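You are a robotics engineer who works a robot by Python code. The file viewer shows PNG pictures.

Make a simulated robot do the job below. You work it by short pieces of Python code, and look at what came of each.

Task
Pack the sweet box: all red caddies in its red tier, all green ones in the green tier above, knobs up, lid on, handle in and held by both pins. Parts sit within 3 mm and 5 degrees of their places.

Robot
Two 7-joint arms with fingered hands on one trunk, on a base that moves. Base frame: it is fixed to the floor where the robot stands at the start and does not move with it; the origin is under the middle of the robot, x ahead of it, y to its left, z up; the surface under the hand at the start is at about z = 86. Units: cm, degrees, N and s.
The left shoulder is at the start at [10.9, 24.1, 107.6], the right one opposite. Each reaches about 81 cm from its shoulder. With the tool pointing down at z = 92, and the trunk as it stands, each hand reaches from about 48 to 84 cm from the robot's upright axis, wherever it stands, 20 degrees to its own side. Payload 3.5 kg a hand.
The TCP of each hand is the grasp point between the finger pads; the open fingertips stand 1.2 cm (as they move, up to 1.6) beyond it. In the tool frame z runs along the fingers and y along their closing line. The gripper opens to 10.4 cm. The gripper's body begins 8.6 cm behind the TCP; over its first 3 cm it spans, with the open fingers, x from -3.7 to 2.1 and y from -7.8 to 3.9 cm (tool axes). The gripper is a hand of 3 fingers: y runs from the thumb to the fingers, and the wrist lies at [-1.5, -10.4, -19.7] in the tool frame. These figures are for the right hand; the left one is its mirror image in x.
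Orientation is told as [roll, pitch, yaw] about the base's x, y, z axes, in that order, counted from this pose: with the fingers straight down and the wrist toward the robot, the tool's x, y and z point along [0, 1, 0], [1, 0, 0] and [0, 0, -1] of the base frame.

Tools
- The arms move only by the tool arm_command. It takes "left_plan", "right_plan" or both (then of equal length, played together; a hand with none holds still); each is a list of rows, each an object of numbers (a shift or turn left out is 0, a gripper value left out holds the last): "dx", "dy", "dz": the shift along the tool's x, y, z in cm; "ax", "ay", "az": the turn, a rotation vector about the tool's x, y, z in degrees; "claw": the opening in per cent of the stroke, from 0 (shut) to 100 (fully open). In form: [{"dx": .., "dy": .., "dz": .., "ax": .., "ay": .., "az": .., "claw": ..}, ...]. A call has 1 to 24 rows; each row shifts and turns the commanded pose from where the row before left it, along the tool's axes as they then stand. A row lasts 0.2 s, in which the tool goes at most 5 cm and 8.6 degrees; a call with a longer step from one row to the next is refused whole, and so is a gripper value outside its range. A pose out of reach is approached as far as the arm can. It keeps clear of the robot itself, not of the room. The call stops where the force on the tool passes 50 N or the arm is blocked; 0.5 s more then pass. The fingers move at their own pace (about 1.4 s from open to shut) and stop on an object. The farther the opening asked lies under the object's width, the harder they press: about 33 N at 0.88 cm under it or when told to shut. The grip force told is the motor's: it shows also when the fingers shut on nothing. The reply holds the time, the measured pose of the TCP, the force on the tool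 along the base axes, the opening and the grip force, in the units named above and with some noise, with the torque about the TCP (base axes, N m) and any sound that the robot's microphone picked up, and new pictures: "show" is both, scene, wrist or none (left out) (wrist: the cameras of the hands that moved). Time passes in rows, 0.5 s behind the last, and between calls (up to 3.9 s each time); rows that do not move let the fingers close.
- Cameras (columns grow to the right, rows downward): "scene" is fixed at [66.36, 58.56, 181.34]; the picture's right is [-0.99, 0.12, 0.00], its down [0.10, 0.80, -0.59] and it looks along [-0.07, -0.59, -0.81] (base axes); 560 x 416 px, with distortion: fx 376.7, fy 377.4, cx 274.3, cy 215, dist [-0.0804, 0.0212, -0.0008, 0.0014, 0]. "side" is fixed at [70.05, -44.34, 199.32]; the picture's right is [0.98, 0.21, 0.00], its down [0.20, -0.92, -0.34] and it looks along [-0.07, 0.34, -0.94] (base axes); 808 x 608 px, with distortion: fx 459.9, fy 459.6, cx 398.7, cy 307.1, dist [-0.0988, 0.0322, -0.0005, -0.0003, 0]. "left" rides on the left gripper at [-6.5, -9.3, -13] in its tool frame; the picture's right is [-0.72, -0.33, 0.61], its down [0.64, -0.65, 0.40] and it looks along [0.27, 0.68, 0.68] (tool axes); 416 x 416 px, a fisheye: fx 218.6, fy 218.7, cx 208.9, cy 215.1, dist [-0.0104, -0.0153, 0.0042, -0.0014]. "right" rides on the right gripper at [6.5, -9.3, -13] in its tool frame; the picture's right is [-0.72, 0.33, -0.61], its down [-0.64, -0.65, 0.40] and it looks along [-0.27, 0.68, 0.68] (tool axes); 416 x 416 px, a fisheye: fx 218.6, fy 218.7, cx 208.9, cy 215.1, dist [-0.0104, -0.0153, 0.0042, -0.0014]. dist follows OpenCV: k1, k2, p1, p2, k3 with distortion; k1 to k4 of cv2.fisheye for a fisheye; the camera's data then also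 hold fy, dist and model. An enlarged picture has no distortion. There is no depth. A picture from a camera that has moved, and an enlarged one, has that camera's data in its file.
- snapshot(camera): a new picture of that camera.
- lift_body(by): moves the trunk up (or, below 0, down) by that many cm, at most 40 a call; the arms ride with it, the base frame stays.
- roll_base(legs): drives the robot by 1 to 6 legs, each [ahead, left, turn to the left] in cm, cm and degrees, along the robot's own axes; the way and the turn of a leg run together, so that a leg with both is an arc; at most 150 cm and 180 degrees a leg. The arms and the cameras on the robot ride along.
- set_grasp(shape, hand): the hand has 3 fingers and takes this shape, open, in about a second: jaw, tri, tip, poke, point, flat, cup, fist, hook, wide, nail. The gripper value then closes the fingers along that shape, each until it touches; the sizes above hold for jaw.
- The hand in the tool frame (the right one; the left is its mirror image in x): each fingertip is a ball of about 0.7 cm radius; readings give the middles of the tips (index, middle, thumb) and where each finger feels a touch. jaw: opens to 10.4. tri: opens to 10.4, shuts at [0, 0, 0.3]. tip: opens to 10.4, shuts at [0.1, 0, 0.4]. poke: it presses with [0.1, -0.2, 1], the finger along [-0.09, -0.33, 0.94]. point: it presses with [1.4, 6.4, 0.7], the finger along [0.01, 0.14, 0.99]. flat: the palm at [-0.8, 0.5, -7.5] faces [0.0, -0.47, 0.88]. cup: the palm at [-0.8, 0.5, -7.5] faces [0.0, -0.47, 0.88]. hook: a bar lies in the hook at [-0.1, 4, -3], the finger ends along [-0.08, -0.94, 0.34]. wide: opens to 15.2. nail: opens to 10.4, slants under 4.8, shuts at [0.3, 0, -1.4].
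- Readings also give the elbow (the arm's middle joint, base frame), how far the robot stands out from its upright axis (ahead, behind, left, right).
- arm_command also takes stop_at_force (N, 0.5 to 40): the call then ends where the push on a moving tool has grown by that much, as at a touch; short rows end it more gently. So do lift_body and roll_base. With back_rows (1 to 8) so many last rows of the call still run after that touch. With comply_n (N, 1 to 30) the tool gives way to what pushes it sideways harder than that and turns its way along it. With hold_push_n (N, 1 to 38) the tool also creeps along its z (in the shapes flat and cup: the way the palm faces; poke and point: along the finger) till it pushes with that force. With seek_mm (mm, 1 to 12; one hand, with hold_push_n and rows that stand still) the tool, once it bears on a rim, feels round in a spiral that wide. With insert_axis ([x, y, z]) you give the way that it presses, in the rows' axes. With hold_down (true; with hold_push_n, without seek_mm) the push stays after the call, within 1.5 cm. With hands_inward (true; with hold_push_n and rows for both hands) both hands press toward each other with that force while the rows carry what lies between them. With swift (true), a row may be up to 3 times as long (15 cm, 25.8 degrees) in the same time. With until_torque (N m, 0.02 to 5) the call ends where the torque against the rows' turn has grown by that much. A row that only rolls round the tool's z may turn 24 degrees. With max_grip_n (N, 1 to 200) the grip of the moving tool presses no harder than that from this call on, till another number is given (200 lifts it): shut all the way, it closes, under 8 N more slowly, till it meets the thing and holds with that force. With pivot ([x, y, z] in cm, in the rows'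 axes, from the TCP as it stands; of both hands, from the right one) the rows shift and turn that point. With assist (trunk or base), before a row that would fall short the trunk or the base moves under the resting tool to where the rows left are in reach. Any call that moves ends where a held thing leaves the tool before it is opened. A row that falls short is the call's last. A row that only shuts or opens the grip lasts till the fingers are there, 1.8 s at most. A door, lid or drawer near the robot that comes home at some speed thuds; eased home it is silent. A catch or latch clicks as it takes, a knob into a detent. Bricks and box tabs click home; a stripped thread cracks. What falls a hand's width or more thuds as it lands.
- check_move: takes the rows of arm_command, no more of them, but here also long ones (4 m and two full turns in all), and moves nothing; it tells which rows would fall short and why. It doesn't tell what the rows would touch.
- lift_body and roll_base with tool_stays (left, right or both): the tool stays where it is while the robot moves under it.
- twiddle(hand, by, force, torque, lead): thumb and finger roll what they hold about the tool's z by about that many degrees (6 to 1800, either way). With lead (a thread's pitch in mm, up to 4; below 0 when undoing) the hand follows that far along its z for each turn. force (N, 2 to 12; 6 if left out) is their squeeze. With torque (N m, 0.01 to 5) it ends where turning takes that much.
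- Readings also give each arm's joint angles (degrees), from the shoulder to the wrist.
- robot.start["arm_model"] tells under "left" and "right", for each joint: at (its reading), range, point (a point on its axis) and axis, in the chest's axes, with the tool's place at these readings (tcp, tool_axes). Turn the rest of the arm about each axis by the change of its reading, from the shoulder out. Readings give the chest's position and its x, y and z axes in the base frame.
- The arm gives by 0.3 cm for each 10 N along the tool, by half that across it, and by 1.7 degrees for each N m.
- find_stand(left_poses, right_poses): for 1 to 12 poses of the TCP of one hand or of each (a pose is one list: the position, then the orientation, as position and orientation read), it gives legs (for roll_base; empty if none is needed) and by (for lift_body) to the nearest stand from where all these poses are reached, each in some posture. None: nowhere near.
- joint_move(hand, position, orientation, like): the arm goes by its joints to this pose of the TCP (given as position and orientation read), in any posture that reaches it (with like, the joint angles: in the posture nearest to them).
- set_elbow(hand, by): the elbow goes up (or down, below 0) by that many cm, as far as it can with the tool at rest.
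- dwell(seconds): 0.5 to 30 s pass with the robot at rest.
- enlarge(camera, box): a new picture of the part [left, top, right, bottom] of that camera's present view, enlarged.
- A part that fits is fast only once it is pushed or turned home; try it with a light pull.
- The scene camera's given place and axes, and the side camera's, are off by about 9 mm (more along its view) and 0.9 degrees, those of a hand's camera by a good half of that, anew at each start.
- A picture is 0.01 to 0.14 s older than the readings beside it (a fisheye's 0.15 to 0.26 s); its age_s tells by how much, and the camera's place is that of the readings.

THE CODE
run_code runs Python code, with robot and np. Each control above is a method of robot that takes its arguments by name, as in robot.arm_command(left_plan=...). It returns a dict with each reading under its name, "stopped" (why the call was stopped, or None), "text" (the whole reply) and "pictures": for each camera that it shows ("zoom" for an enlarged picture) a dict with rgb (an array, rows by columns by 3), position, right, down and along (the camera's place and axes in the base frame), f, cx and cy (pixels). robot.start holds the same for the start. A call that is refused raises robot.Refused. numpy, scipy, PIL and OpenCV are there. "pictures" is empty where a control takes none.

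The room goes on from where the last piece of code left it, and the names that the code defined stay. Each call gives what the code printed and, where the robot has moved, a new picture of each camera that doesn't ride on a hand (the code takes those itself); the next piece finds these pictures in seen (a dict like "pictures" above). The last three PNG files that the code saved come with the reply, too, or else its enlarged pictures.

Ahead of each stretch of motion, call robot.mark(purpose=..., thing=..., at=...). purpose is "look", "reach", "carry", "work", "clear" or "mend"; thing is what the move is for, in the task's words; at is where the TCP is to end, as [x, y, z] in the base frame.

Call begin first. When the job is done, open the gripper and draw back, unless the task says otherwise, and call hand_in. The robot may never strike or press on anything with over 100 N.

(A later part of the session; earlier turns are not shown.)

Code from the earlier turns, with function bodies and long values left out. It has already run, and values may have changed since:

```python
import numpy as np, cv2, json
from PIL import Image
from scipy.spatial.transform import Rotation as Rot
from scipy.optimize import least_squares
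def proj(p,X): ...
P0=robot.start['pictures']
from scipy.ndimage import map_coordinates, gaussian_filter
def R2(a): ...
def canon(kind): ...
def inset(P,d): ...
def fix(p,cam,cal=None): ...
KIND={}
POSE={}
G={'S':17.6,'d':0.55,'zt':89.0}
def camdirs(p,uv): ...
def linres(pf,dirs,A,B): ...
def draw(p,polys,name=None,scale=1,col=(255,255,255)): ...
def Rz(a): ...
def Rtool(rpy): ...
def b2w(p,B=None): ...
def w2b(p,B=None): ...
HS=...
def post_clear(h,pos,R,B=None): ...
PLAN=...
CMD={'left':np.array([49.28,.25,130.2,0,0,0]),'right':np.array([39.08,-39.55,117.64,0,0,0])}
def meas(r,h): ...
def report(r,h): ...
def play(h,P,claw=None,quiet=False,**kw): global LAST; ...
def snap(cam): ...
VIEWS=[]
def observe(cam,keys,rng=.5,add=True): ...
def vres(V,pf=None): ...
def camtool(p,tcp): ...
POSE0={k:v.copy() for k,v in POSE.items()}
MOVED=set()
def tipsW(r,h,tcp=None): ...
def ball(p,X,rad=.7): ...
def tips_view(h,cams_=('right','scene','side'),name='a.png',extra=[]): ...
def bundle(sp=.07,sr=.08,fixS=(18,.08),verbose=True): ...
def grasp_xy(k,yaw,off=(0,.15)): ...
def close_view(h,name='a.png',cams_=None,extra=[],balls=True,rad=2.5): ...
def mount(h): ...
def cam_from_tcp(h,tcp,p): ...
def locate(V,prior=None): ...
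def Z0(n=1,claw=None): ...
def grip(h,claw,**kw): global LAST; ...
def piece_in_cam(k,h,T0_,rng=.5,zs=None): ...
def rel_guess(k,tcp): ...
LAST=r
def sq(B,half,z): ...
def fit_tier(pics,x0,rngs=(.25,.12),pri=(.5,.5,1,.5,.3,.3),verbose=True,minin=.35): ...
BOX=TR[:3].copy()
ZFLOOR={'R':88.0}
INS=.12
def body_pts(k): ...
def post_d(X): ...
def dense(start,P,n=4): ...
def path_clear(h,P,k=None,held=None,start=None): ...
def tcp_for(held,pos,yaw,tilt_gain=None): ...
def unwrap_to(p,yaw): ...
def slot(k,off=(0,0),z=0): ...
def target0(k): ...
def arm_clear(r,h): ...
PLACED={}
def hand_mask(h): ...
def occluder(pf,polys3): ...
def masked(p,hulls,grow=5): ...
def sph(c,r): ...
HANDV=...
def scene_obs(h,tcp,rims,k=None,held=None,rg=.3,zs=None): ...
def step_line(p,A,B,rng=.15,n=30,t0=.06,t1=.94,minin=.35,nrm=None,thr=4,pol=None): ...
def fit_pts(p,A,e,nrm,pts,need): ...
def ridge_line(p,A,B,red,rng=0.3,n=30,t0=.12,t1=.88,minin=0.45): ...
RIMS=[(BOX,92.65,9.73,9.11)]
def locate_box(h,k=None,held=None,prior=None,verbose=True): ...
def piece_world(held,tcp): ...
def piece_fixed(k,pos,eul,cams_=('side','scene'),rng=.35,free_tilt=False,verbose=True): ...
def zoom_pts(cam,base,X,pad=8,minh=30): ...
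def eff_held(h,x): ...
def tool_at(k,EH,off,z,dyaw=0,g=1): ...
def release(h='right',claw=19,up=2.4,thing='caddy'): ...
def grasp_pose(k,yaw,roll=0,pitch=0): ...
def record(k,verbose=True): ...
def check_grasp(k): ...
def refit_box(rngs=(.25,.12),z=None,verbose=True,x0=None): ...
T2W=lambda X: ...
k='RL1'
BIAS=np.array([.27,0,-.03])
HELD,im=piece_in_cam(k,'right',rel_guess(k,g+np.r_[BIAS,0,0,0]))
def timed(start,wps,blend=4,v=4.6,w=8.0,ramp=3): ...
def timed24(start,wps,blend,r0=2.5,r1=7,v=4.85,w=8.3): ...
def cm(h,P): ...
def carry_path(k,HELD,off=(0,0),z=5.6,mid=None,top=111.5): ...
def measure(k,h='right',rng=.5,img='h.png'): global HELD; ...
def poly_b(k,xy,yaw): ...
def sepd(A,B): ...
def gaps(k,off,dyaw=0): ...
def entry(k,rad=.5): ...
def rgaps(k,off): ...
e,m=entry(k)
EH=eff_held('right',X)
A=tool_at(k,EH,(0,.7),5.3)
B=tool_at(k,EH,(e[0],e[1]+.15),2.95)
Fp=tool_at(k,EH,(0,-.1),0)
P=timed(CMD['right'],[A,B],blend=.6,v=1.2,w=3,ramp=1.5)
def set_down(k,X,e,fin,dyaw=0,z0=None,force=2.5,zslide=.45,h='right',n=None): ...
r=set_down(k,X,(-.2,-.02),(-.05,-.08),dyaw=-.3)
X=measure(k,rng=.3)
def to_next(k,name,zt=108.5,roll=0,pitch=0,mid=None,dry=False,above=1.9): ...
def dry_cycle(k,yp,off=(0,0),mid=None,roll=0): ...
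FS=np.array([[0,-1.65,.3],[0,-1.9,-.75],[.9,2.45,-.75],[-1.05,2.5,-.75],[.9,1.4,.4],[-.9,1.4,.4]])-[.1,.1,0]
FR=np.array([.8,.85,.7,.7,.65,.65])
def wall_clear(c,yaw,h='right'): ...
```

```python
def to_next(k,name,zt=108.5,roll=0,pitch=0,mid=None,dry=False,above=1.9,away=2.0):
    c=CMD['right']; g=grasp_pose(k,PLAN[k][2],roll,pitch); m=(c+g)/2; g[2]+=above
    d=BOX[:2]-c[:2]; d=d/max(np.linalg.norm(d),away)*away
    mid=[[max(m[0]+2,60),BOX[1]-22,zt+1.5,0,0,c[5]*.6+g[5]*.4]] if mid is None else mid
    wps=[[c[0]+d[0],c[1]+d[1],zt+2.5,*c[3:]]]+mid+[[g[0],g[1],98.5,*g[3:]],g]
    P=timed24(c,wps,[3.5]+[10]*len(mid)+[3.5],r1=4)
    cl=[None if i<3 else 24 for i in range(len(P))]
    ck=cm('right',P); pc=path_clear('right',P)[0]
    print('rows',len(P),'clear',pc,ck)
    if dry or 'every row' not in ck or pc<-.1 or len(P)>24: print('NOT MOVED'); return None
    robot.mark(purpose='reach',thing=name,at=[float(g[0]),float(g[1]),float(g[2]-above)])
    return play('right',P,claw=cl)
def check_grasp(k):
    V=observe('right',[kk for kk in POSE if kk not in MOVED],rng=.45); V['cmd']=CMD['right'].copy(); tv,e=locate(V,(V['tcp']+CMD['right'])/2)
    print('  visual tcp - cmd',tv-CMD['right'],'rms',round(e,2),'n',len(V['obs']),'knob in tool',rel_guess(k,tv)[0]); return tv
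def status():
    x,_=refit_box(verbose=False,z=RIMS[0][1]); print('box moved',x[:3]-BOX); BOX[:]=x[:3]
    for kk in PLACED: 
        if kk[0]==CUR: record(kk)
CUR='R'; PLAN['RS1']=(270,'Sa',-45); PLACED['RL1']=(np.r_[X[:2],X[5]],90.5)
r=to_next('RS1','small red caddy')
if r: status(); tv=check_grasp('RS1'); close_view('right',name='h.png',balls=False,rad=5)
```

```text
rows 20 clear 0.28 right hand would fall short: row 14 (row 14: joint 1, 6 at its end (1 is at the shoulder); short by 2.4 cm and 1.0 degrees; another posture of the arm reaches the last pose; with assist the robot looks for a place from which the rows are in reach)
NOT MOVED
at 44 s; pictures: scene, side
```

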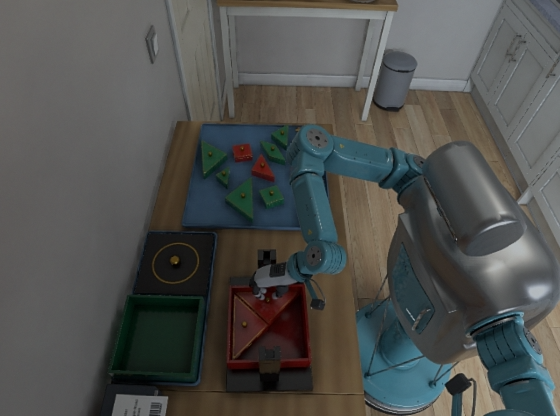

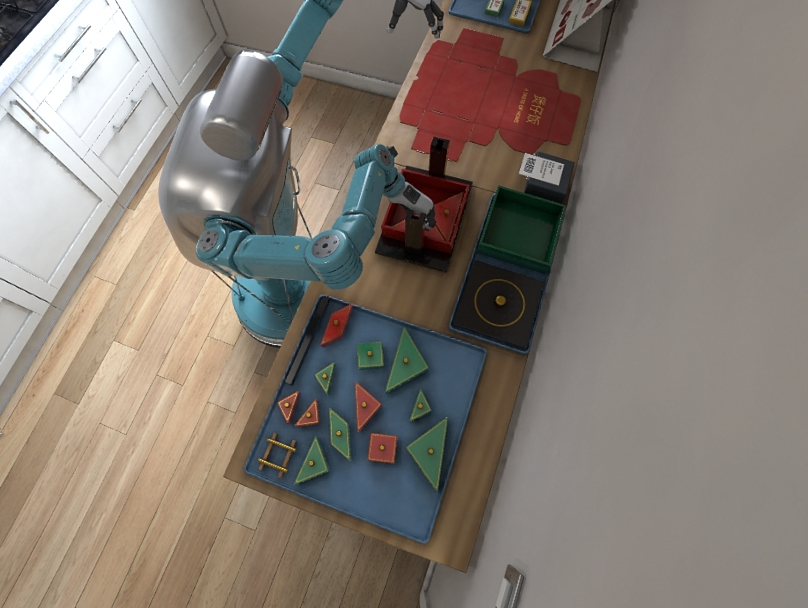

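```python
r=to_next('RS1','small red caddy',mid=[[64,2,110,0,0,-22],[55,-28,102,0,0,-38]])
if r: status(); tv=check_grasp('RS1'); close_view('right',name='h.png',balls=False,rad=5)
```

```text
rows 21 clear 0.28 every row is in reach
right t 48.9 stop None | pos [39.41, -34.56, 92.36] [-0.2, 0.4, -44.7] err [ 0.17 -0.05  0.01 -0.2   0.4   0.3 ] 
   F [-0.1, 0.1, 0.2] T [0.0, 0.0, -0.01] open 2.27 grip 0.1 elbow [5.19, -31.58, 102.11] q [123.2, 131.4, -87.1, 139.2, 64.2, -89.3, 52.6]
    {"right joints allow a turn about the tool's z of": [160.0, -220.0]}
box moved [-0.01 -0.01 -0.  ]
  placed RL2 off [-0.23  0.16] z 90.49 dyaw -0.25 edges 6
  placed RL1 off [-0.04 -0.14] z 90.5 dyaw 0.01 edges 4
  visual tcp - cmd [ 0.38  0.07 -0.02 -0.3   0.34  0.25] rms 0.6 n 32 knob in tool [-0.11  0.09  3.25]
at 49 s; pictures: scene, side, h.png
```

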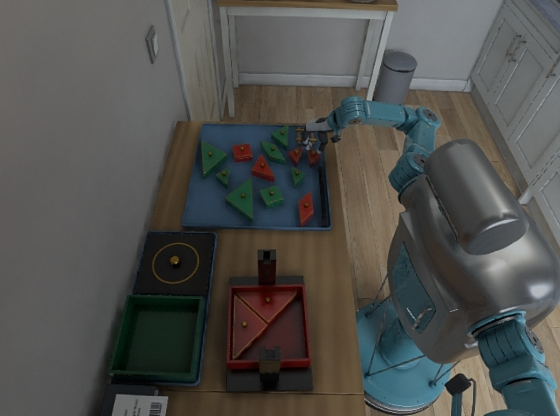

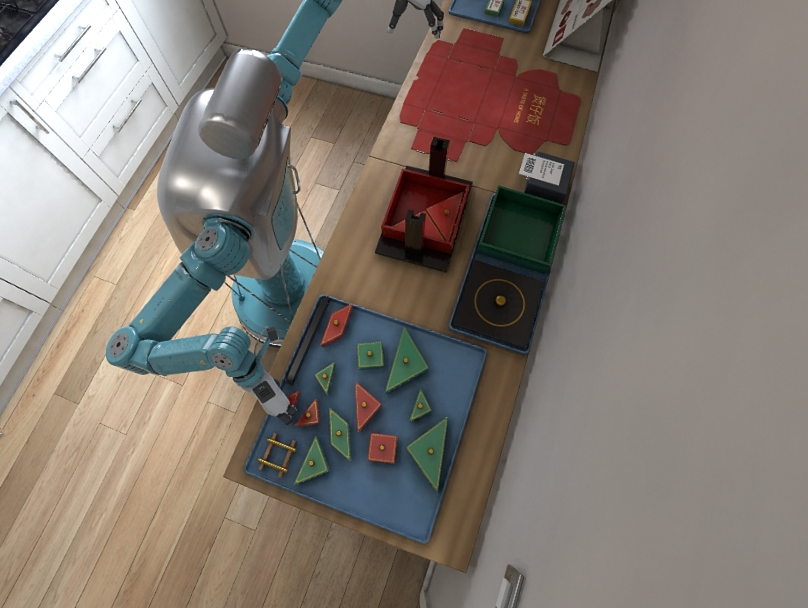

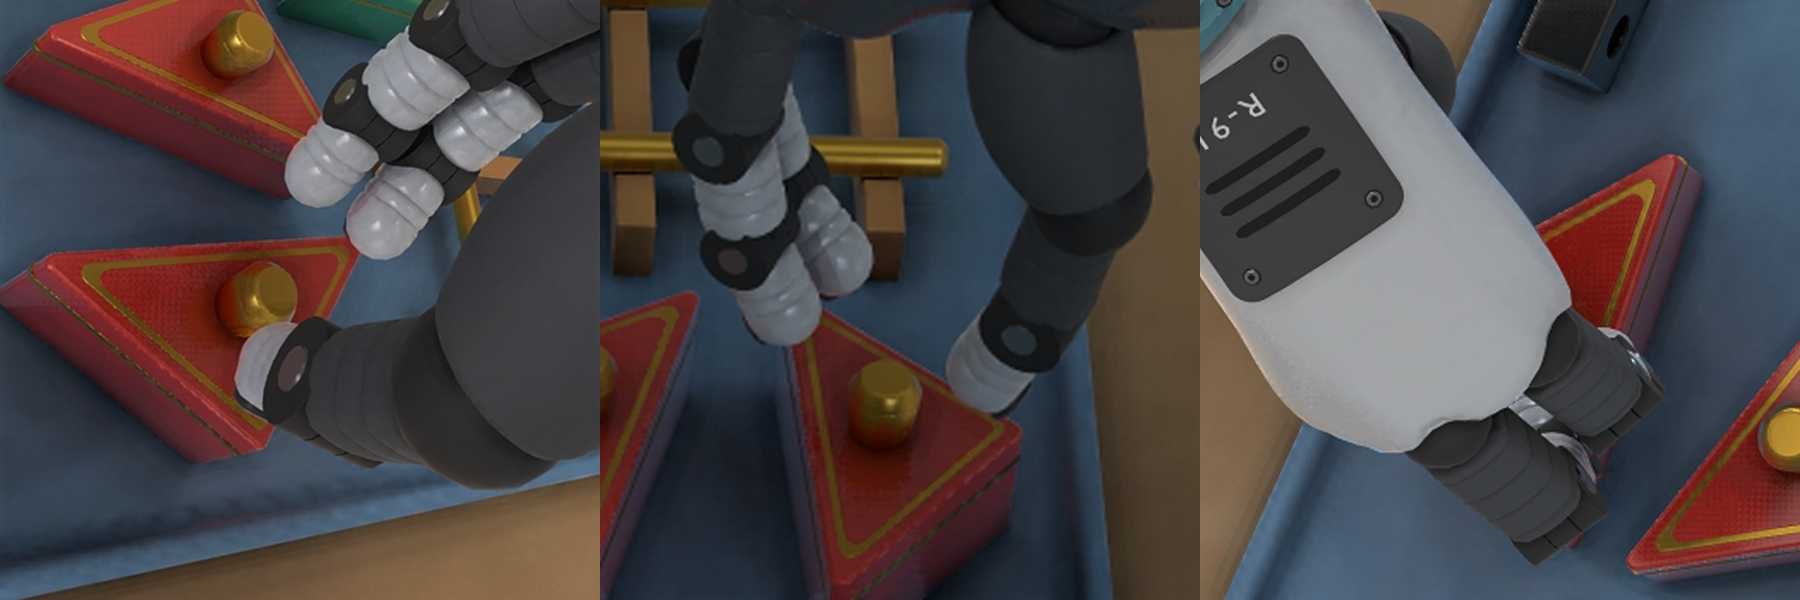

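```python
def take(k,tv,claw=0,mg=10,wait=5,seat=(.08,.1),zt=1.36):
    global HELD
    c=CMD['right'].copy(); R=Rtool(tv[3:]); want=np.r_[POSE[k][:2],G['zt']+.9]-R@[seat[0],seat[1],.45]; want[2]=G['zt']+zt+.012*abs(c[3])
    g=c.copy(); g[:3]+=want-tv[:3]
    P=[c+(g-c)*.4,c+(g-c)*.85,g,g]+[g]*wait
    r=play('right',P,claw=[None]*3+[claw]*(wait+1),max_grip_n=mg); print('   tips',r['right_fingertips'])
    HELD,im=piece_in_cam(k,'right',rel_guess(k,np.r_[want,tv[3:]])); Image.fromarray(im).save('h.png'); MOVED.add(k); return r
k='RS1'; r=take(k,tv,claw=5,mg=14,wait=3)
def carry_path(k,HELD,off=(0,0),z=5.6,mid=None,top=111.5,lift=98,inward=1.5):
    pos,yaw,yq=slot(k,off,z); H=unwrap_to(tcp_for(HELD,pos,yaw),yq); H[:3]-=BIAS; c=CMD['right']
    mid=[[max((c[0]+H[0])/2+2,60),BOX[1]-22,top,.65]] if mid is None else mid
    mid=[[*m[:3],*(c[3:]*(1-m[3])+H[3:]*m[3])] for m in mid]
    d=BOX[:2]-H[:2]; d=d/max(np.linalg.norm(d),inward)*inward
    wps=[[c[0],c[1],lift,*c[3:]]]+mid+[[H[0]+d[0],H[1]+d[1],top+1,*H[3:]],H]
    P=timed24(c,wps,[3]+[10]*len(mid)+[5]); ck=cm('right',P); pc=path_clear('right',P,k,HELD)
    print('hover',H,'rows',len(P),'clear',pc,ck); return P,('every row' in ck and min(pc)>.8 and len(P)<=24)
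BIAS=np.array([.35,.1,-.03])
P,ok=carry_path(k,HELD,off=(-2.1,-1.75),z=4.4,mid=[[55,-27,102,.2],[64,2,110.5,.65]])
```

```text
right t 51.7 stop None | pos [39.33, -34.64, 90.52] [-0.2, 0.4, -44.7] err [ 0.25 -0.    0.06 -0.2   0.4   0.3 ] 
   F [0.9, 0.2, 0.0] T [-0.02, -0.01, -0.01] open 0.82 grip 6.3 elbow [4.69, -31.18, 101.98] q [123.3, 133.3, -91.0, 139.7, 61.3, -86.5, 52.5]
    {'left_mean force': [-0.13, -0.08, 0.11], 'right_mean force': [0.13, -0.07, 0.17], 'right_touch': [[0.57, 0.7, 0.41], [-0.37, 0.43, 0.16], [0.08, -0.63, 0.17]], "right joints allow a turn about the tool's z of": [110.0, -220.0]}
   tips [[0.91, 1.11, 0.4], [-0.88, 0.65, 0.17], [-0.05, -1.07, 0.14]]
  in-hand RS1 edges [0, 1] t [0.03 0.16 1.35] change [-0.05  0.05 -0.01  0.82 -2.32 -7.38] sd [0.05 0.08 0.15 1.41 0.75 0.31] rms 0.68
hover [64.72 29.67 96.28  1.73 -0.31 36.27] rows 24 clear (np.float64(1.6), np.float64(2.04)) every row is in reach
at 52 s; pictures: scene, side, h.png
```

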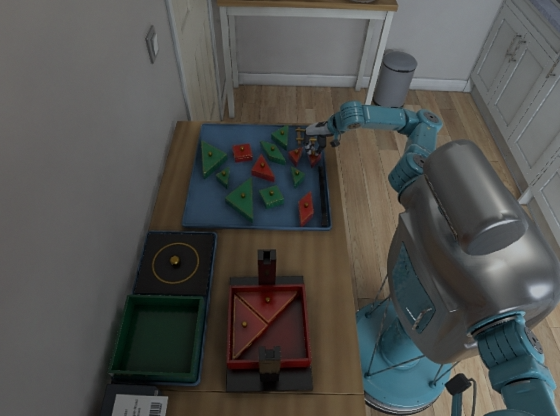

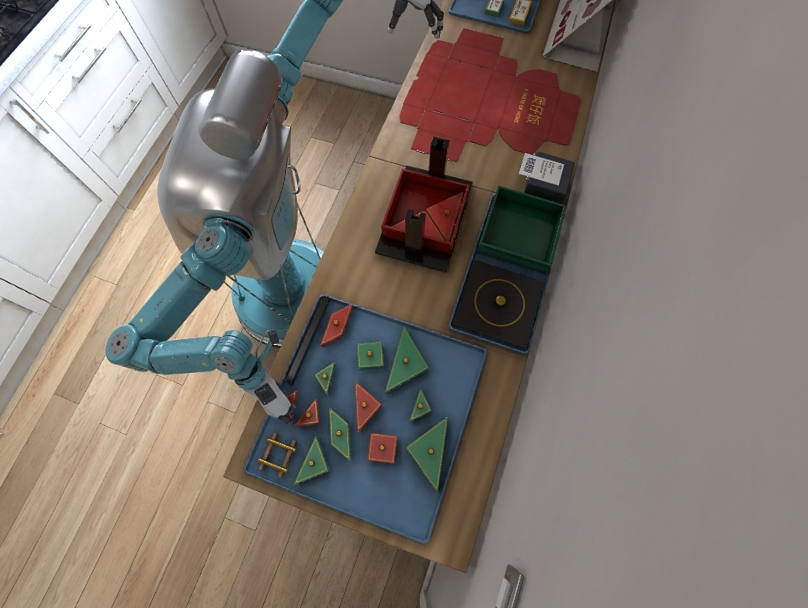

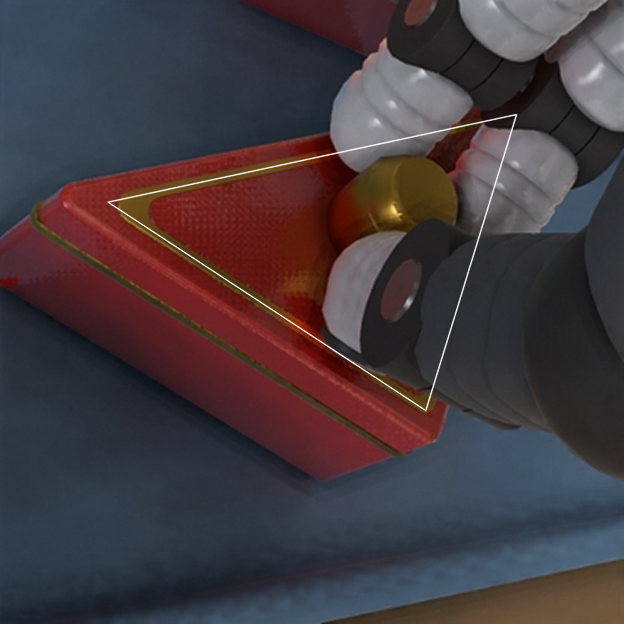

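```python
def ridge_line(p,A,B,red,rng=0.3,n=30,t0=.12,t1=.88,minin=0.45,nrm=None,hw=22,thr=9):
    im=p['rgb'].astype(float); ch=(im[...,1]-0.8*im[...,2]) if red else (im[...,0]-0.8*im[...,2])
    e=B-A
    if nrm is None: nrm=np.array([-e[1],e[0],0]); nrm/=np.linalg.norm(nrm)
    ss=np.arange(-rng-hw*.01-.03,rng+hw*.01+.03,.01); pts=[]; H,W=ch.shape
    for t in np.linspace(t0,t1,n):
        X=A+t*e+ss[:,None]*nrm
        if np.any((X-p['position'])@p['along']<1): continue
        uv=proj(p,X)
        if uv.min()<1 or uv[:,0].max()>W-2 or uv[:,1].max()>H-2: continue
        v=gaussian_filter(map_coordinates(ch,[uv[:,1],uv[:,0]],order=1),hw/7)
        sc=np.nan_to_num(np.minimum(v[hw:-hw]-v[:-2*hw],v[hw:-hw]-v[2*hw:]),nan=-1); i=np.argmax(sc)
        if sc[i]<thr: continue
        j=i+hw; m=hw-2; w=np.clip(v[j-m:j+m+1]-(v[j]-sc[i]*.6),0,None)
        if np.isnan(w).any(): continue
        pts.append((t,(w*ss[j-m:j+m+1]).sum()/w.sum()))
    return fit_pts(p,A,e,nrm,pts,n*minin)
def seam3(k,ins,dz): Q=inset(canon(KIND[k])*G['S'],ins); return np.c_[Q,np.full(len(Q),-dz)]
def facing(pf,A,B,lim=.2):
    e=B-A; n=np.array([e[1],-e[0],0]); n/=np.linalg.norm(n); d=pf['position']-(A+B)/2; return n@d/np.linalg.norm(d)>lim
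so=[]
for V in VIEWS[4:]:
    if len(V['obs'])<10: continue
    tv_=locate(dict(V,obs=[o for o in V['obs'] if o[0]!='RL1']))[0]
    for kk,z in V['zs'].items():
        if kk in('RL1',): continue
        pf=cam_from_tcp('right',tv_,z); Q=seam3(kk,.1,.65)@Rz(POSE0[kk][2]).T+np.r_[POSE0[kk][:2],G['zt']]
        for i in range(len(Q)):
            if facing(pf,Q[i],Q[(i+1)%len(Q)],.3):
                l=ridge_line(pf,Q[i],Q[(i+1)%len(Q)],kk[0]=='R',.25,nrm=np.array([0,0,1.]),hw=12,thr=6)
                if l is not None: so.append((kk,i,pf,camdirs(pf,l)))
def f(x):
    r=[]
    for kk,i,pf,d in so:
        Q=seam3(kk,*x)@Rz(POSE0[kk][2]).T+np.r_[POSE0[kk][:2],G['zt']]; r+=list(linres(pf,d,Q[i],Q[(i+1)%len(Q)]))
    return np.array(r)/.02
s=least_squares(f,[.1,.65],loss='cauchy'); SEAM=s.x; print(len(so),np.round(SEAM,3).tolist(),np.median(abs(s.fun))*.02)
def held_lines(k,pf,t,R,rg,seam=True,minin=.18):
    L=inset(canon(KIND[k])*G['S'],G['d']); L=np.c_[L,np.zeros(len(L))]; out=[]
    for kind,LL in (('top',L),('seam',seam3(k,*SEAM))):
        if kind=='seam' and not seam: continue
        Q=LL@R.T+t
        for i in range(len(Q)):
            j=(i+1)%len(Q)
            if kind=='top': l=ridge_line(pf,Q[i],Q[j],k[0]=='R',rg,n=50,t0=.1,t1=.9,minin=minin,thr=7)
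            elif facing(pf,Q[i],Q[j],.25): l=ridge_line(pf,Q[i],Q[j],k[0]=='R',min(rg,.3),n=40,t0=.08,t1=.92,minin=.3,nrm=np.array([0,0,1.]),hw=12,thr=5)
            else: l=None
            if l is not None: out.append(((kind[0],i),LL[i],LL[j],camdirs(pf,l)))
    return out
def measure(k,h='right',rng=.5,img='h.png'):
    global HELD
    with open('/dev/null','w') as dn, __import__('contextlib').redirect_stdout(dn):
        HELD,im=piece_in_cam(k,h,HELD,rng=rng)
    prior=(meas(LAST,h)+CMD[h])/2+np.r_[BIAS*.8,0,0,0]
    tv=locate_box(h,k,HELD,prior=prior,verbose=False); sob,b,zs=scene_obs(h,tv,RIMS,k,HELD,.13)
    pos,eul=piece_world(HELD,tv); x=np.r_[pos,eul,tv]; RR=lambda x:Rot.from_euler('xyz',x[3:6],degrees=True).as_matrix()
    Wp=body_pts(k)@RR(x).T+pos; zh=zoom_pts(h,b,Wp,pad=8); zf=[fix(zoom_pts(c,P0[c],Wp,pad=4),c) for c in('side','scene')]
    for rg in (.3,.14):
        Rt=Rtool(x[9:]); occ=[X_@Rt.T+x[6:9] for X_ in HANDV[:3]]
        pfs=[cam_from_tcp(h,x[6:],zh)]+zf
        ob=[(n,)+o for n,pf in enumerate(pfs) for o in held_lines(k,pf,x[:3],RR(x),rg,seam=n==0)]
        def res(y):
            R=RR(y); pf=[cam_from_tcp(h,y[6:],b)]+zf
            return [linres(pf[n],d,R@A+y[:3],R@B+y[:3]) for n,_,A,B,d in ob],[linres(pf[0],d,A,C) for _,A,C,d,sg in sob]
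        def f(y):
            r1,r2=res(y); kn_=Rtool(y[9:]).T@(y[:3]+RR(y)@[0,0,.95]-y[6:9])
            return np.concatenate([r_/(.012 if o[0]==0 else .025) for r_,o in zip(r1,ob)]+[r_/o[4] for r_,o in zip(r2,sob)]+[(y[6:]-prior)/[.2,.2,.15,.2,.2,.3],(kn_-[.08,.1,.39])/[.12,.12,.08],y[3:5]/5])
        s=least_squares(f,x,loss='cauchy'); x=s.x
    sd=np.sqrt(np.diag(np.linalg.inv(s.jac.T@s.jac))); sp,sy,_=slot(k); Rt=Rtool(x[9:]); HELD=(Rt.T@(x[:3]-x[6:9]),Rt.T@RR(x))
    print('  tcp-cmd',x[6:]-CMD[h],'in tool',HELD[0],'\n  piece off %s z %.2f tilt %s dyaw %.2f'%(w2b(x[:3])[0,:2]-w2b(sp)[0,:2],x[2]-sp[2],x[3:5],(x[5]-sy+180)%360-180),'sd',sd[:6])
    print('  res',' '.join('%s%s%d:%.2f'%('HSC'[o[0]],*o[1],r_.mean()) for o,r_ in zip(ob,res(x)[0])),'| scene lines',len(sob))
    L=inset(canon(KIND[k])*G['S'],G['d']); L=np.c_[L,np.zeros(len(L))]; pl=[L@RR(x).T+x[:3]]
    ims=[draw(pf,pl,scale=520/pf['rgb'].shape[0]) for pf in [cam_from_tcp(h,x[6:],zh)]+zf]; Image.fromarray(np.hstack([i[:520] for i in ims])).save(img)
    return x[:6]
robot.mark(purpose='carry',thing='small red caddy',at=[float(v) for v in P[-1,:3]-[0,0,4.4]])
r=play('right',P); print(r['right_fingertips']); X=measure(k)
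```

```text
19 [0.081, 0.72] 0.005573640278042385
right t 57.1 stop None | pos [64.68, 29.73, 96.21] [1.8, -0.4, 36.5] err [-0.04  0.06 -0.07  0.07 -0.09  0.23] 
   F [0.3, -0.9, -0.6] T [-0.01, 0.0, 0.0] open 0.52 grip 2.3 elbow [50.1, -4.96, 110.98] q [109.7, 8.8, -81.9, 83.1, 69.3, -71.2, 46.3]
    {'right_touch': [[0.63, 0.63, 0.39], [-0.44, 0.52, 0.28], [0.14, -0.63, 0.38]], "right joints allow a turn about the tool's z of": [80.0, -80.0]}
[[0.82, 0.95, 0.48], [-0.89, 0.83, 0.35], [0.01, -1.18, 0.27]]
  tcp-cmd [ 0.23  0.14 -0.05  0.07 -0.05  0.27] in tool [0.04 0.07 1.32] 
  piece off [-2.3  -1.77] z 4.42 tilt [-1.42 -0.67] dyaw -1.92 sd [0.02 0.02 0.04 0.9  1.22 0.38]
  res Ht0:-0.00 Ht1:0.00 Hs1:-0.01 St1:-0.00 St2:0.00 Ct0:0.01 Ct1:0.01 | scene lines 15
at 57 s; pictures: scene, side, h.png
```

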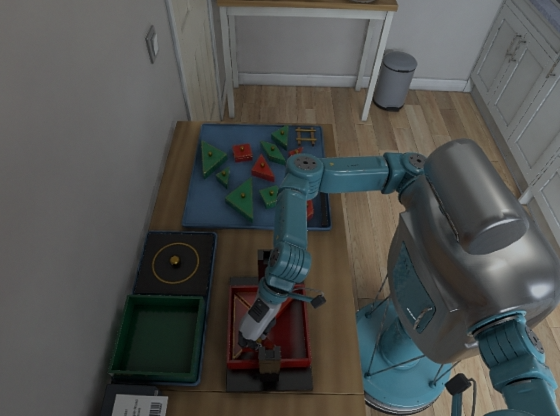

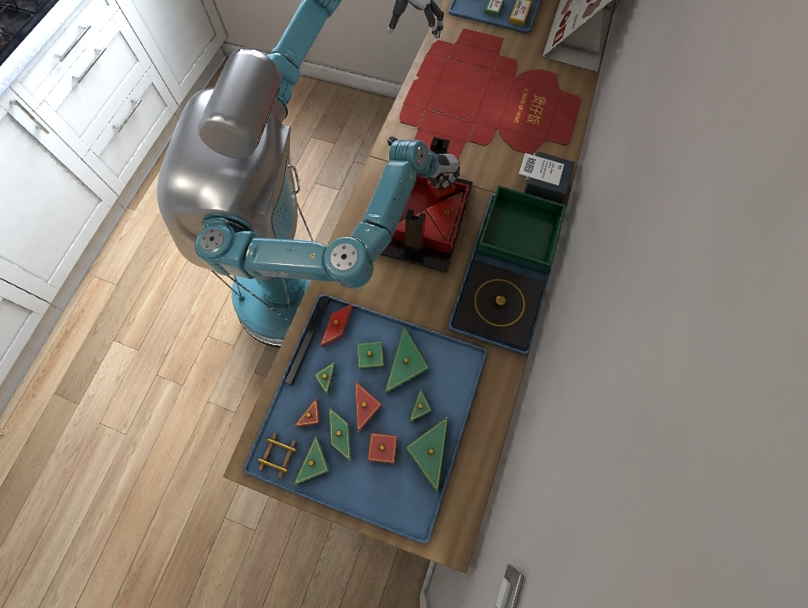

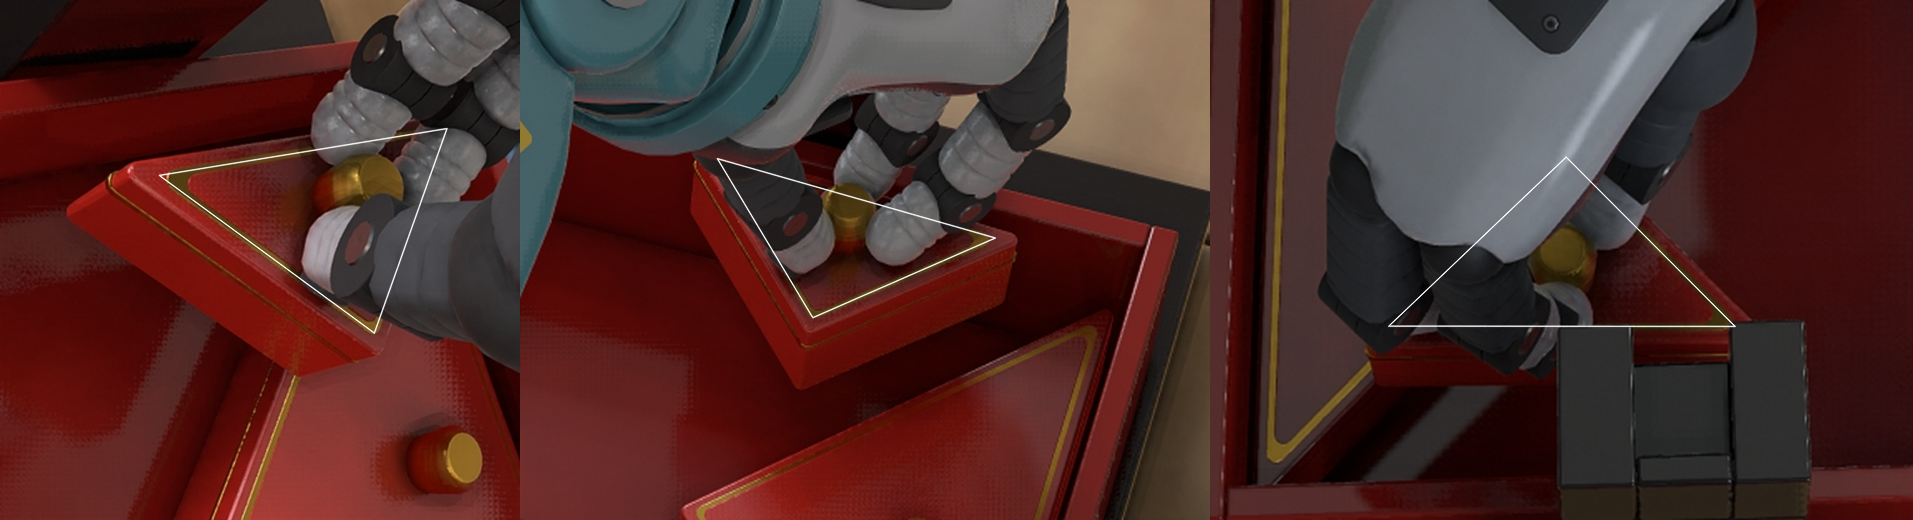

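```python
e=(-2.15,-1.62); fin=(-1.85,-1.62)
print(rgaps(k,e),rgaps(k,fin),wall_clear(np.array([4.5,7.5])+fin,38))
r=set_down(k,X,e,fin); X=measure(k,rng=.3)
```

```text
{'RL2': 0.33} {'RL2': 0.12} 0.3368599048654002
rows 14 clear (np.float64(1.29), np.float64(2.74))
right t 60.1 stop None | pos [65.23, 29.86, 91.86] [0.4, 0.1, 38.5] err [ 0.06  0.06  0.11  0.21 -0.04  0.3 ] 
   F [0.3, -0.3, 1.0] T [0.04, 0.02, 0.02] open 0.61 grip 3.1 elbow [50.33, -4.81, 109.32] q [107.0, 8.6, -85.6, 82.8, 67.0, -67.4, 45.1]
    {'right_touch': [[0.6, 0.57, 0.68], [-0.44, 0.48, 0.22], [0.19, -0.65, 0.29]], "right joints allow a turn about the tool's z of": [80.0, -70.0]}
  tcp-cmd [0.17 0.11 0.13 0.19 0.06 0.33] in tool [-0.04  0.06  1.31] 
  piece off [-1.86 -1.73] z 0.07 tilt [-0.15  0.93] dyaw -0.40 sd [0.02 0.02 0.04 0.88 1.17 0.36]
  res Ht0:-0.00 Ht1:0.01 Hs1:-0.01 St1:0.00 St2:0.00 Ct1:0.00 | scene lines 11
at 60 s; pictures: scene, side, h.png
```

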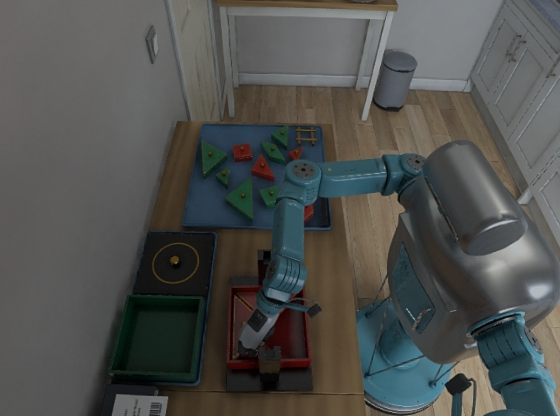

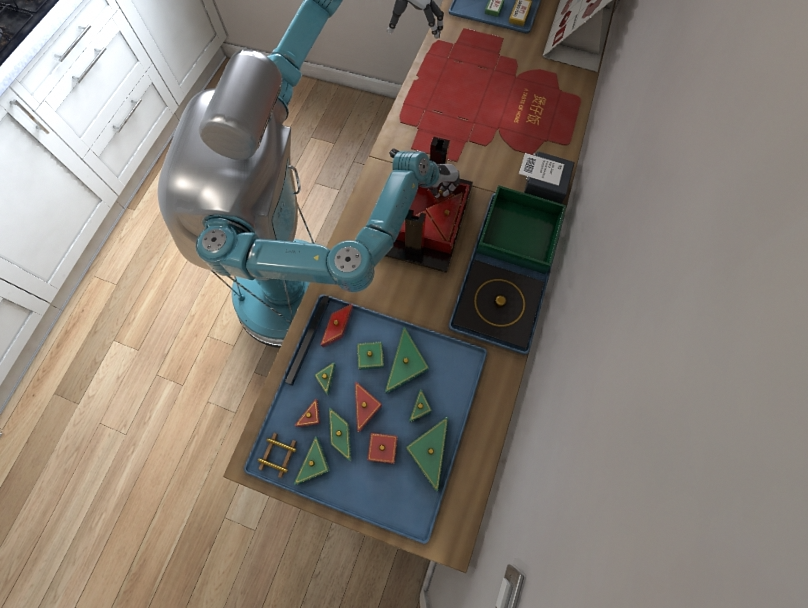

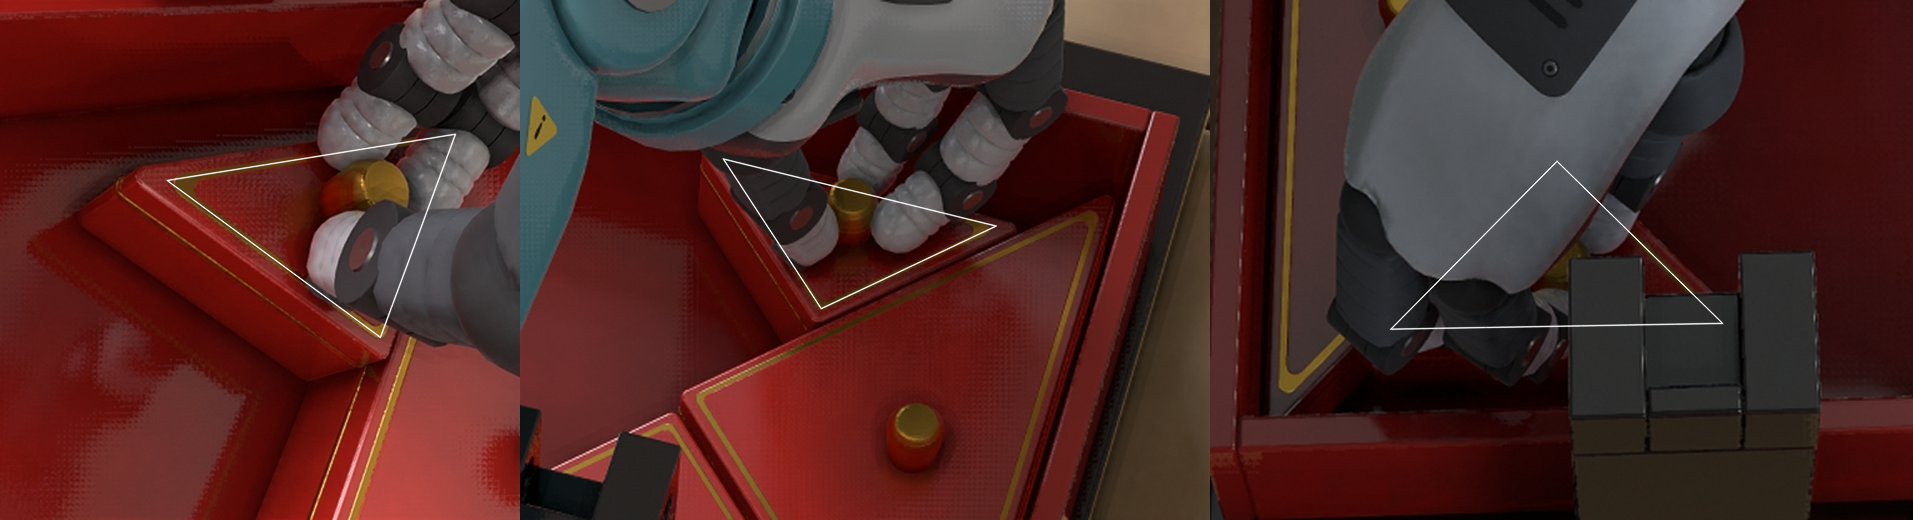

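```python
PLACED[k]=(np.r_[X[:2],X[5]],90.5)
release(claw=15,thing='small red caddy')
dry_cycle('RQ',-5)
r=to_next('RQ','red square caddy',mid=[[66,2,110,0,0,20]])
if r:
    status(); k='RQ'; tv=check_grasp(k)
```

```text
RQ -5 -> 30 post 2.05 wall 1.89 every row is in reach
rows 22 clear 1.51 every row is in reach
right t 67.3 stop None | pos [63.76, -39.63, 92.52] [0.2, 0.1, -4.5] err [ 0.35 -0.01  0.17  0.2   0.1   0.5 ] 
   F [-0.3, -0.1, -0.3] T [-0.01, 0.02, 0.03] open 2.53 grip 0.0 elbow [26.09, -35.19, 108.45] q [92.9, 88.3, -70.6, 79.0, 88.2, -61.3, 0.1]
    {"right joints allow a turn about the tool's z of": [130.0, -50.0]}
box moved [-0.   -0.01 -0.01]
  placed RL2 off [-0.23  0.17] z 90.48 dyaw -0.29 edges 6
  placed RL1 off [-0.04 -0.14] z 90.5 dyaw 0.02 edges 4
  placed RS1 off [-1.89 -1.74] z 90.48 dyaw -0.32 edges 6
  visual tcp - cmd [0.43 0.09 0.2  0.12 0.31 0.55] rms 0.59 n 19 knob in tool [-0.01  0.04  3.46]
at 67 s; pictures: scene, side, 525_zoom.png, 526_zoom.png, 527_zoom.png
```

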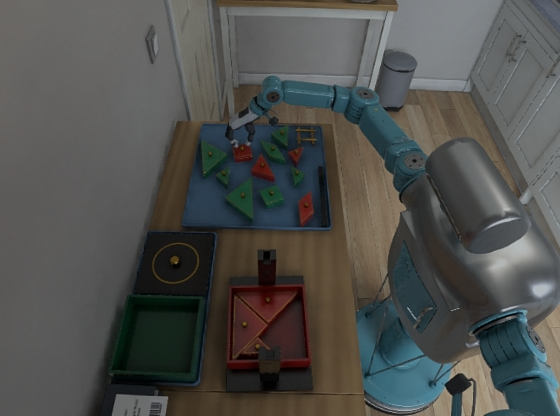

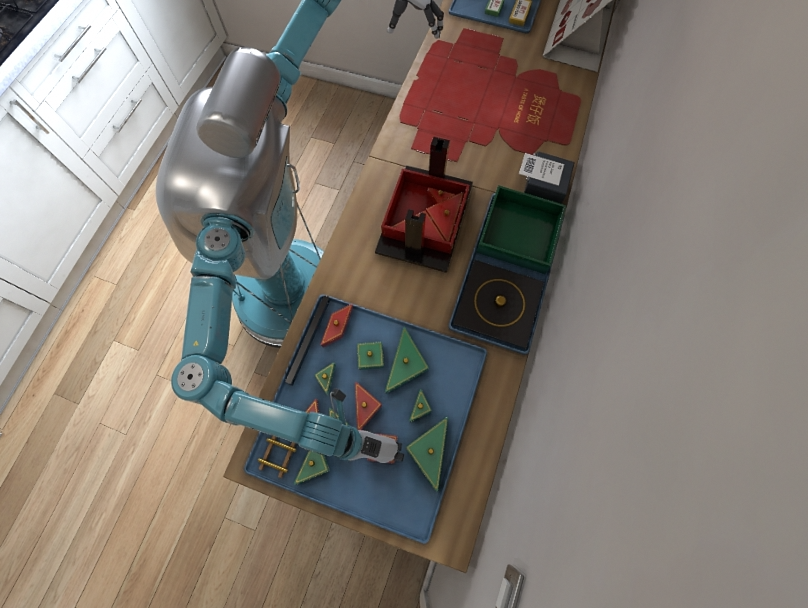

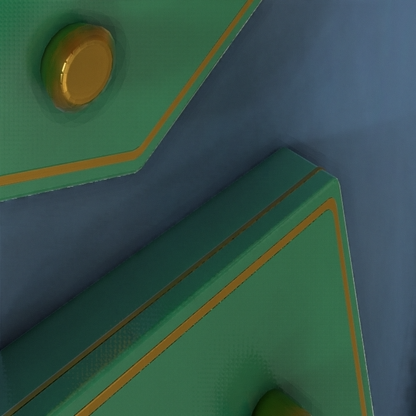

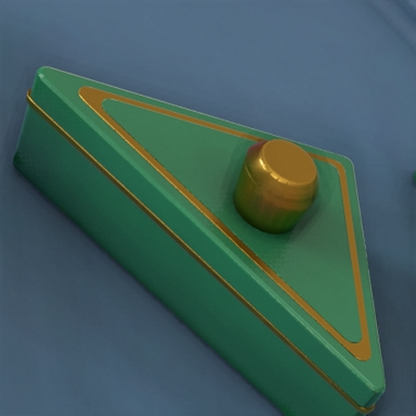

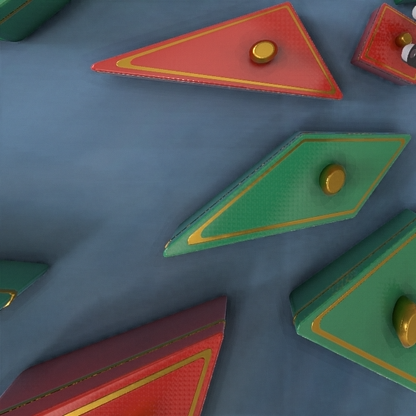

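```python
tv[2]-=.08
r=take(k,tv,claw=3,mg=9,wait=3)
P,ok=carry_path(k,HELD,off=(-2.5,-1.9),z=4.4,mid=[[65,0,110.5,.65]])
if ok and r['right_grip_force']>1.5:
    robot.mark(purpose='carry',thing='red square caddy',at=[float(v) for v in np.r_[slot(k)[0][:2],91.85]])
    r=play('right',P); X=measure(k)
    for o in [(-2.3,-1.7),(-2.4,-1.8),(-2.5,-1.9)]: print(o,rgaps(k,o))
```

```text
right t 70.1 stop None | pos [63.65, -39.59, 90.43] [0.2, 0.0, -4.5] err [0.32 0.11 0.1  0.2  0.   0.5 ] 
   F [1.1, 0.0, 0.6] T [0.02, -0.02, 0.02] open 0.81 grip 8.7 elbow [25.74, -35.38, 108.12] q [90.4, 89.0, -72.1, 79.7, 89.1, -57.2, 0.2]
    {'left_mean force': [-0.21, -0.14, -0.18], 'right_mean force': [-0.05, -0.26, 0.17], 'right_touch': [[0.47, 0.97, 0.62], [-0.5, 0.57, 0.29], [0.07, -0.47, 0.25]], "right joints allow a turn about the tool's z of": [140.0, -50.0]}
   tips [[0.93, 1.19, 0.42], [-0.95, 0.77, 0.3], [0.02, -0.95, 0.22]]
  in-hand RQ edges [0, 1, 2, 3] t [0.03 0.3  1.24] change [-0.05  0.2  -0.12  0.77 -0.21  0.87] sd [0.02 0.02 0.03 0.3  0.27 0.15] rms 0.32
hover [59.37 26.94 96.17  0.16 -0.21 31.19] rows 23 clear (np.float64(4.27), np.float64(2.35)) every row is in reach
right t 75.1 stop None | pos [59.36, 26.95, 96.29] [0.4, -0.2, 31.4] err [-0.01  0.01  0.12  0.24  0.01  0.21] 
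   F [0.0, 0.3, -1.5] T [-0.01, -0.02, 0.01] open 0.54 grip 8.8 elbow [49.66, -7.17, 109.72] q [106.2, 13.2, -78.1, 100.5, 62.3, -83.0, 60.4]
    {'right_touch': [[0.6, 0.8, 0.37], [-0.53, 0.59, 0.32], [-0.07, -0.44, 0.25]], "right joints allow a turn about the tool's z of": [100.0, -120.0]}
  tcp-cmd [0.2  0.15 0.09 0.11 0.02 0.28] in tool [-0.05  0.36  1.34] 
  piece off [-2.57 -1.89] z 4.42 tilt [1.69 0.4 ] dyaw 4.22 sd [0.01 0.02 0.02 0.49 0.31 0.22]
  res Ht0:0.00 Ht1:0.00 Ht3:0.00 Hs0:-0.03 Hs1:-0.00 St0:0.00 St1:0.01 St2:0.01 Ct0:0.04 Ct1:0.01 Ct3:0.01 | scene lines 13
(-2.3, -1.7) {'RL2': 0.36, 'RL1': 0.73, 'RS1': 0.49}
(-2.4, -1.8) {'RL2': 0.36, 'RL1': 0.73, 'RS1': 0.64}
(-2.5, -1.9) {'RL2': 0.36, 'RL1': 0.73, 'RS1': 0.78}
at 75 s; pictures: scene, side, h.png
```

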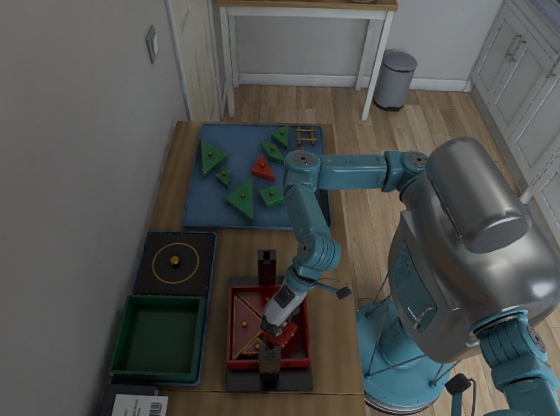

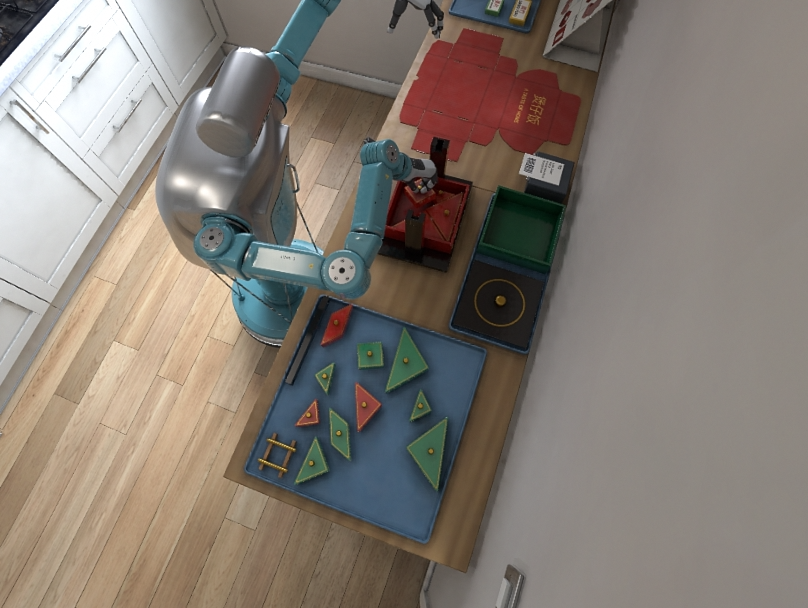

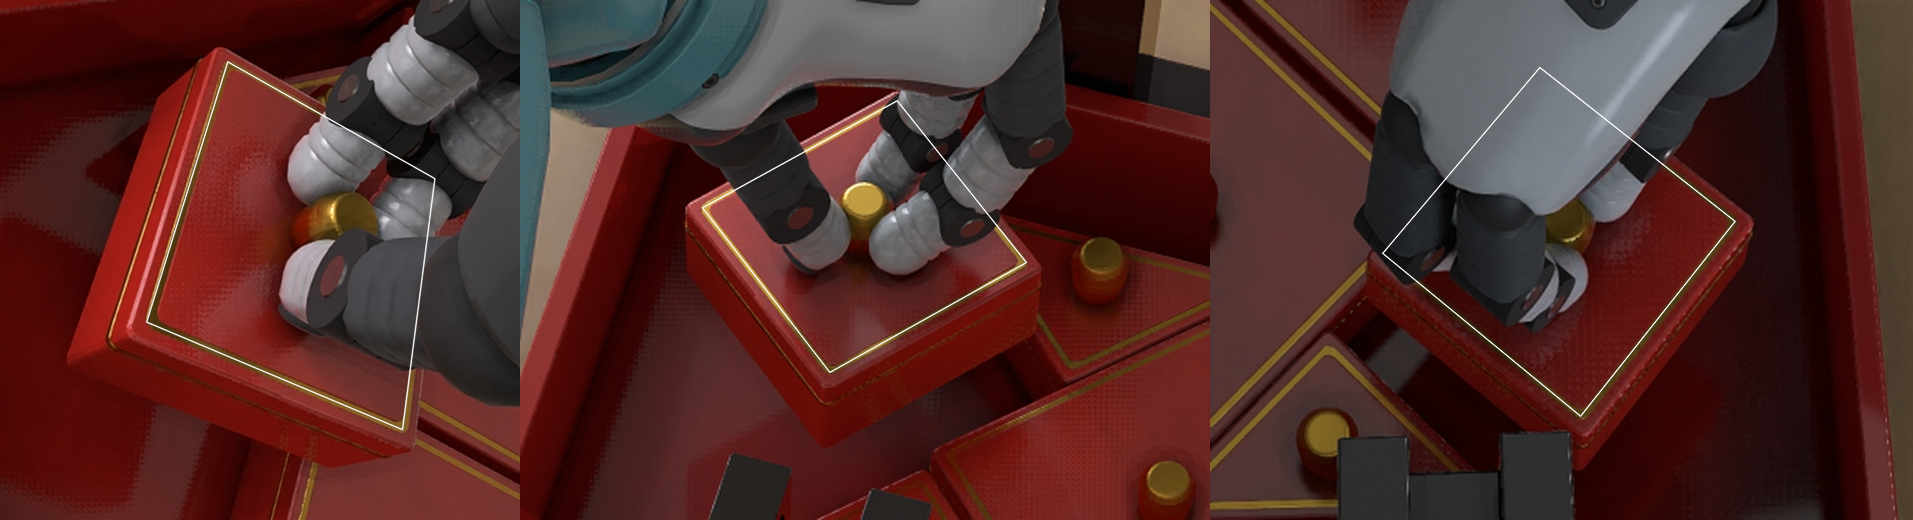

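```python
def slide_in(k,X,pts,force=3,h='right',g=.8,step=.48):
    """pts: list of (offx,offy,z[,dyaw])"""
    EH=eff_held(h,X); P=[]; s0=CMD[h]
    for p in pts:
        T_=tool_at(k,EH,p[:2],p[2],p[3] if len(p)>3 else 0,g=g); n=max(1,int(np.ceil(max(np.linalg.norm(T_[:3]-s0[:3])/step,np.linalg.norm(T_[3:]-s0[3:])/3))))
        P+=list(np.linspace(s0,T_,n+1)[1:]); s0=T_
    P=np.array(P); print('rows',len(P),'clear',path_clear(h,P,k,EH))
    return play(h,P,stop_at_force=force)
r=slide_in(k,X,[(-2.45,-1.75,3.6),(-2.35,-1.7,.5),(-2.0,-1.65,.15),(-.3,-.1,.12),(.12,0,.08),(.21,-.04,0),(.21,-.04,-.08)])
X=measure(k,rng=.3); status()
```

```text
rows 19 clear (np.float64(2.57), np.float64(1.22))
right t 79.2 stop None | pos [62.3, 28.77, 91.71] [1.4, 0.4, 27.4] err [-0.02  0.23  0.03  0.03 -0.04  0.42] 
   F [-0.3, -0.3, 0.0] T [-0.04, -0.03, 0.0] open 0.58 grip 9.3 elbow [50.0, -5.21, 107.14] q [101.5, 9.5, -80.9, 92.2, 56.9, -79.1, 61.1]
    {'right_touch': [[0.56, 0.86, 0.32], [-0.53, 0.63, 0.48], [-0.03, -0.43, 0.19]], "right joints allow a turn about the tool's z of": [80.0, -100.0]}
  tcp-cmd [0.21 0.22 0.19 0.05 0.05 0.42] in tool [0.01 0.28 1.29] 
  piece off [0.11 0.05] z 0.08 tilt [-0.95  0.01] dyaw -0.47 sd [0.01 0.01 0.02 0.43 0.33 0.19]
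  res Ht0:0.00 Ht1:0.01 Ht3:-0.01 Hs0:-0.02 Hs1:-0.00 St0:0.01 St1:-0.01 St2:-0.00 St3:0.00 Ct0:0.01 Ct1:-0.00 Ct3:0.01 | scene lines 14
box moved [ 0.   -0.04  0.07]
  placed RL2 off [-0.12  0.13] z 90.48 dyaw -0.4 edges 6
  placed RL1 off [-0.04 -0.11] z 90.52 dyaw -0.02 edges 3
  placed RS1 off [-1.83 -1.76] z 90.45 dyaw 1.39 edges 2
at 79 s; pictures: scene, side, h.png
```

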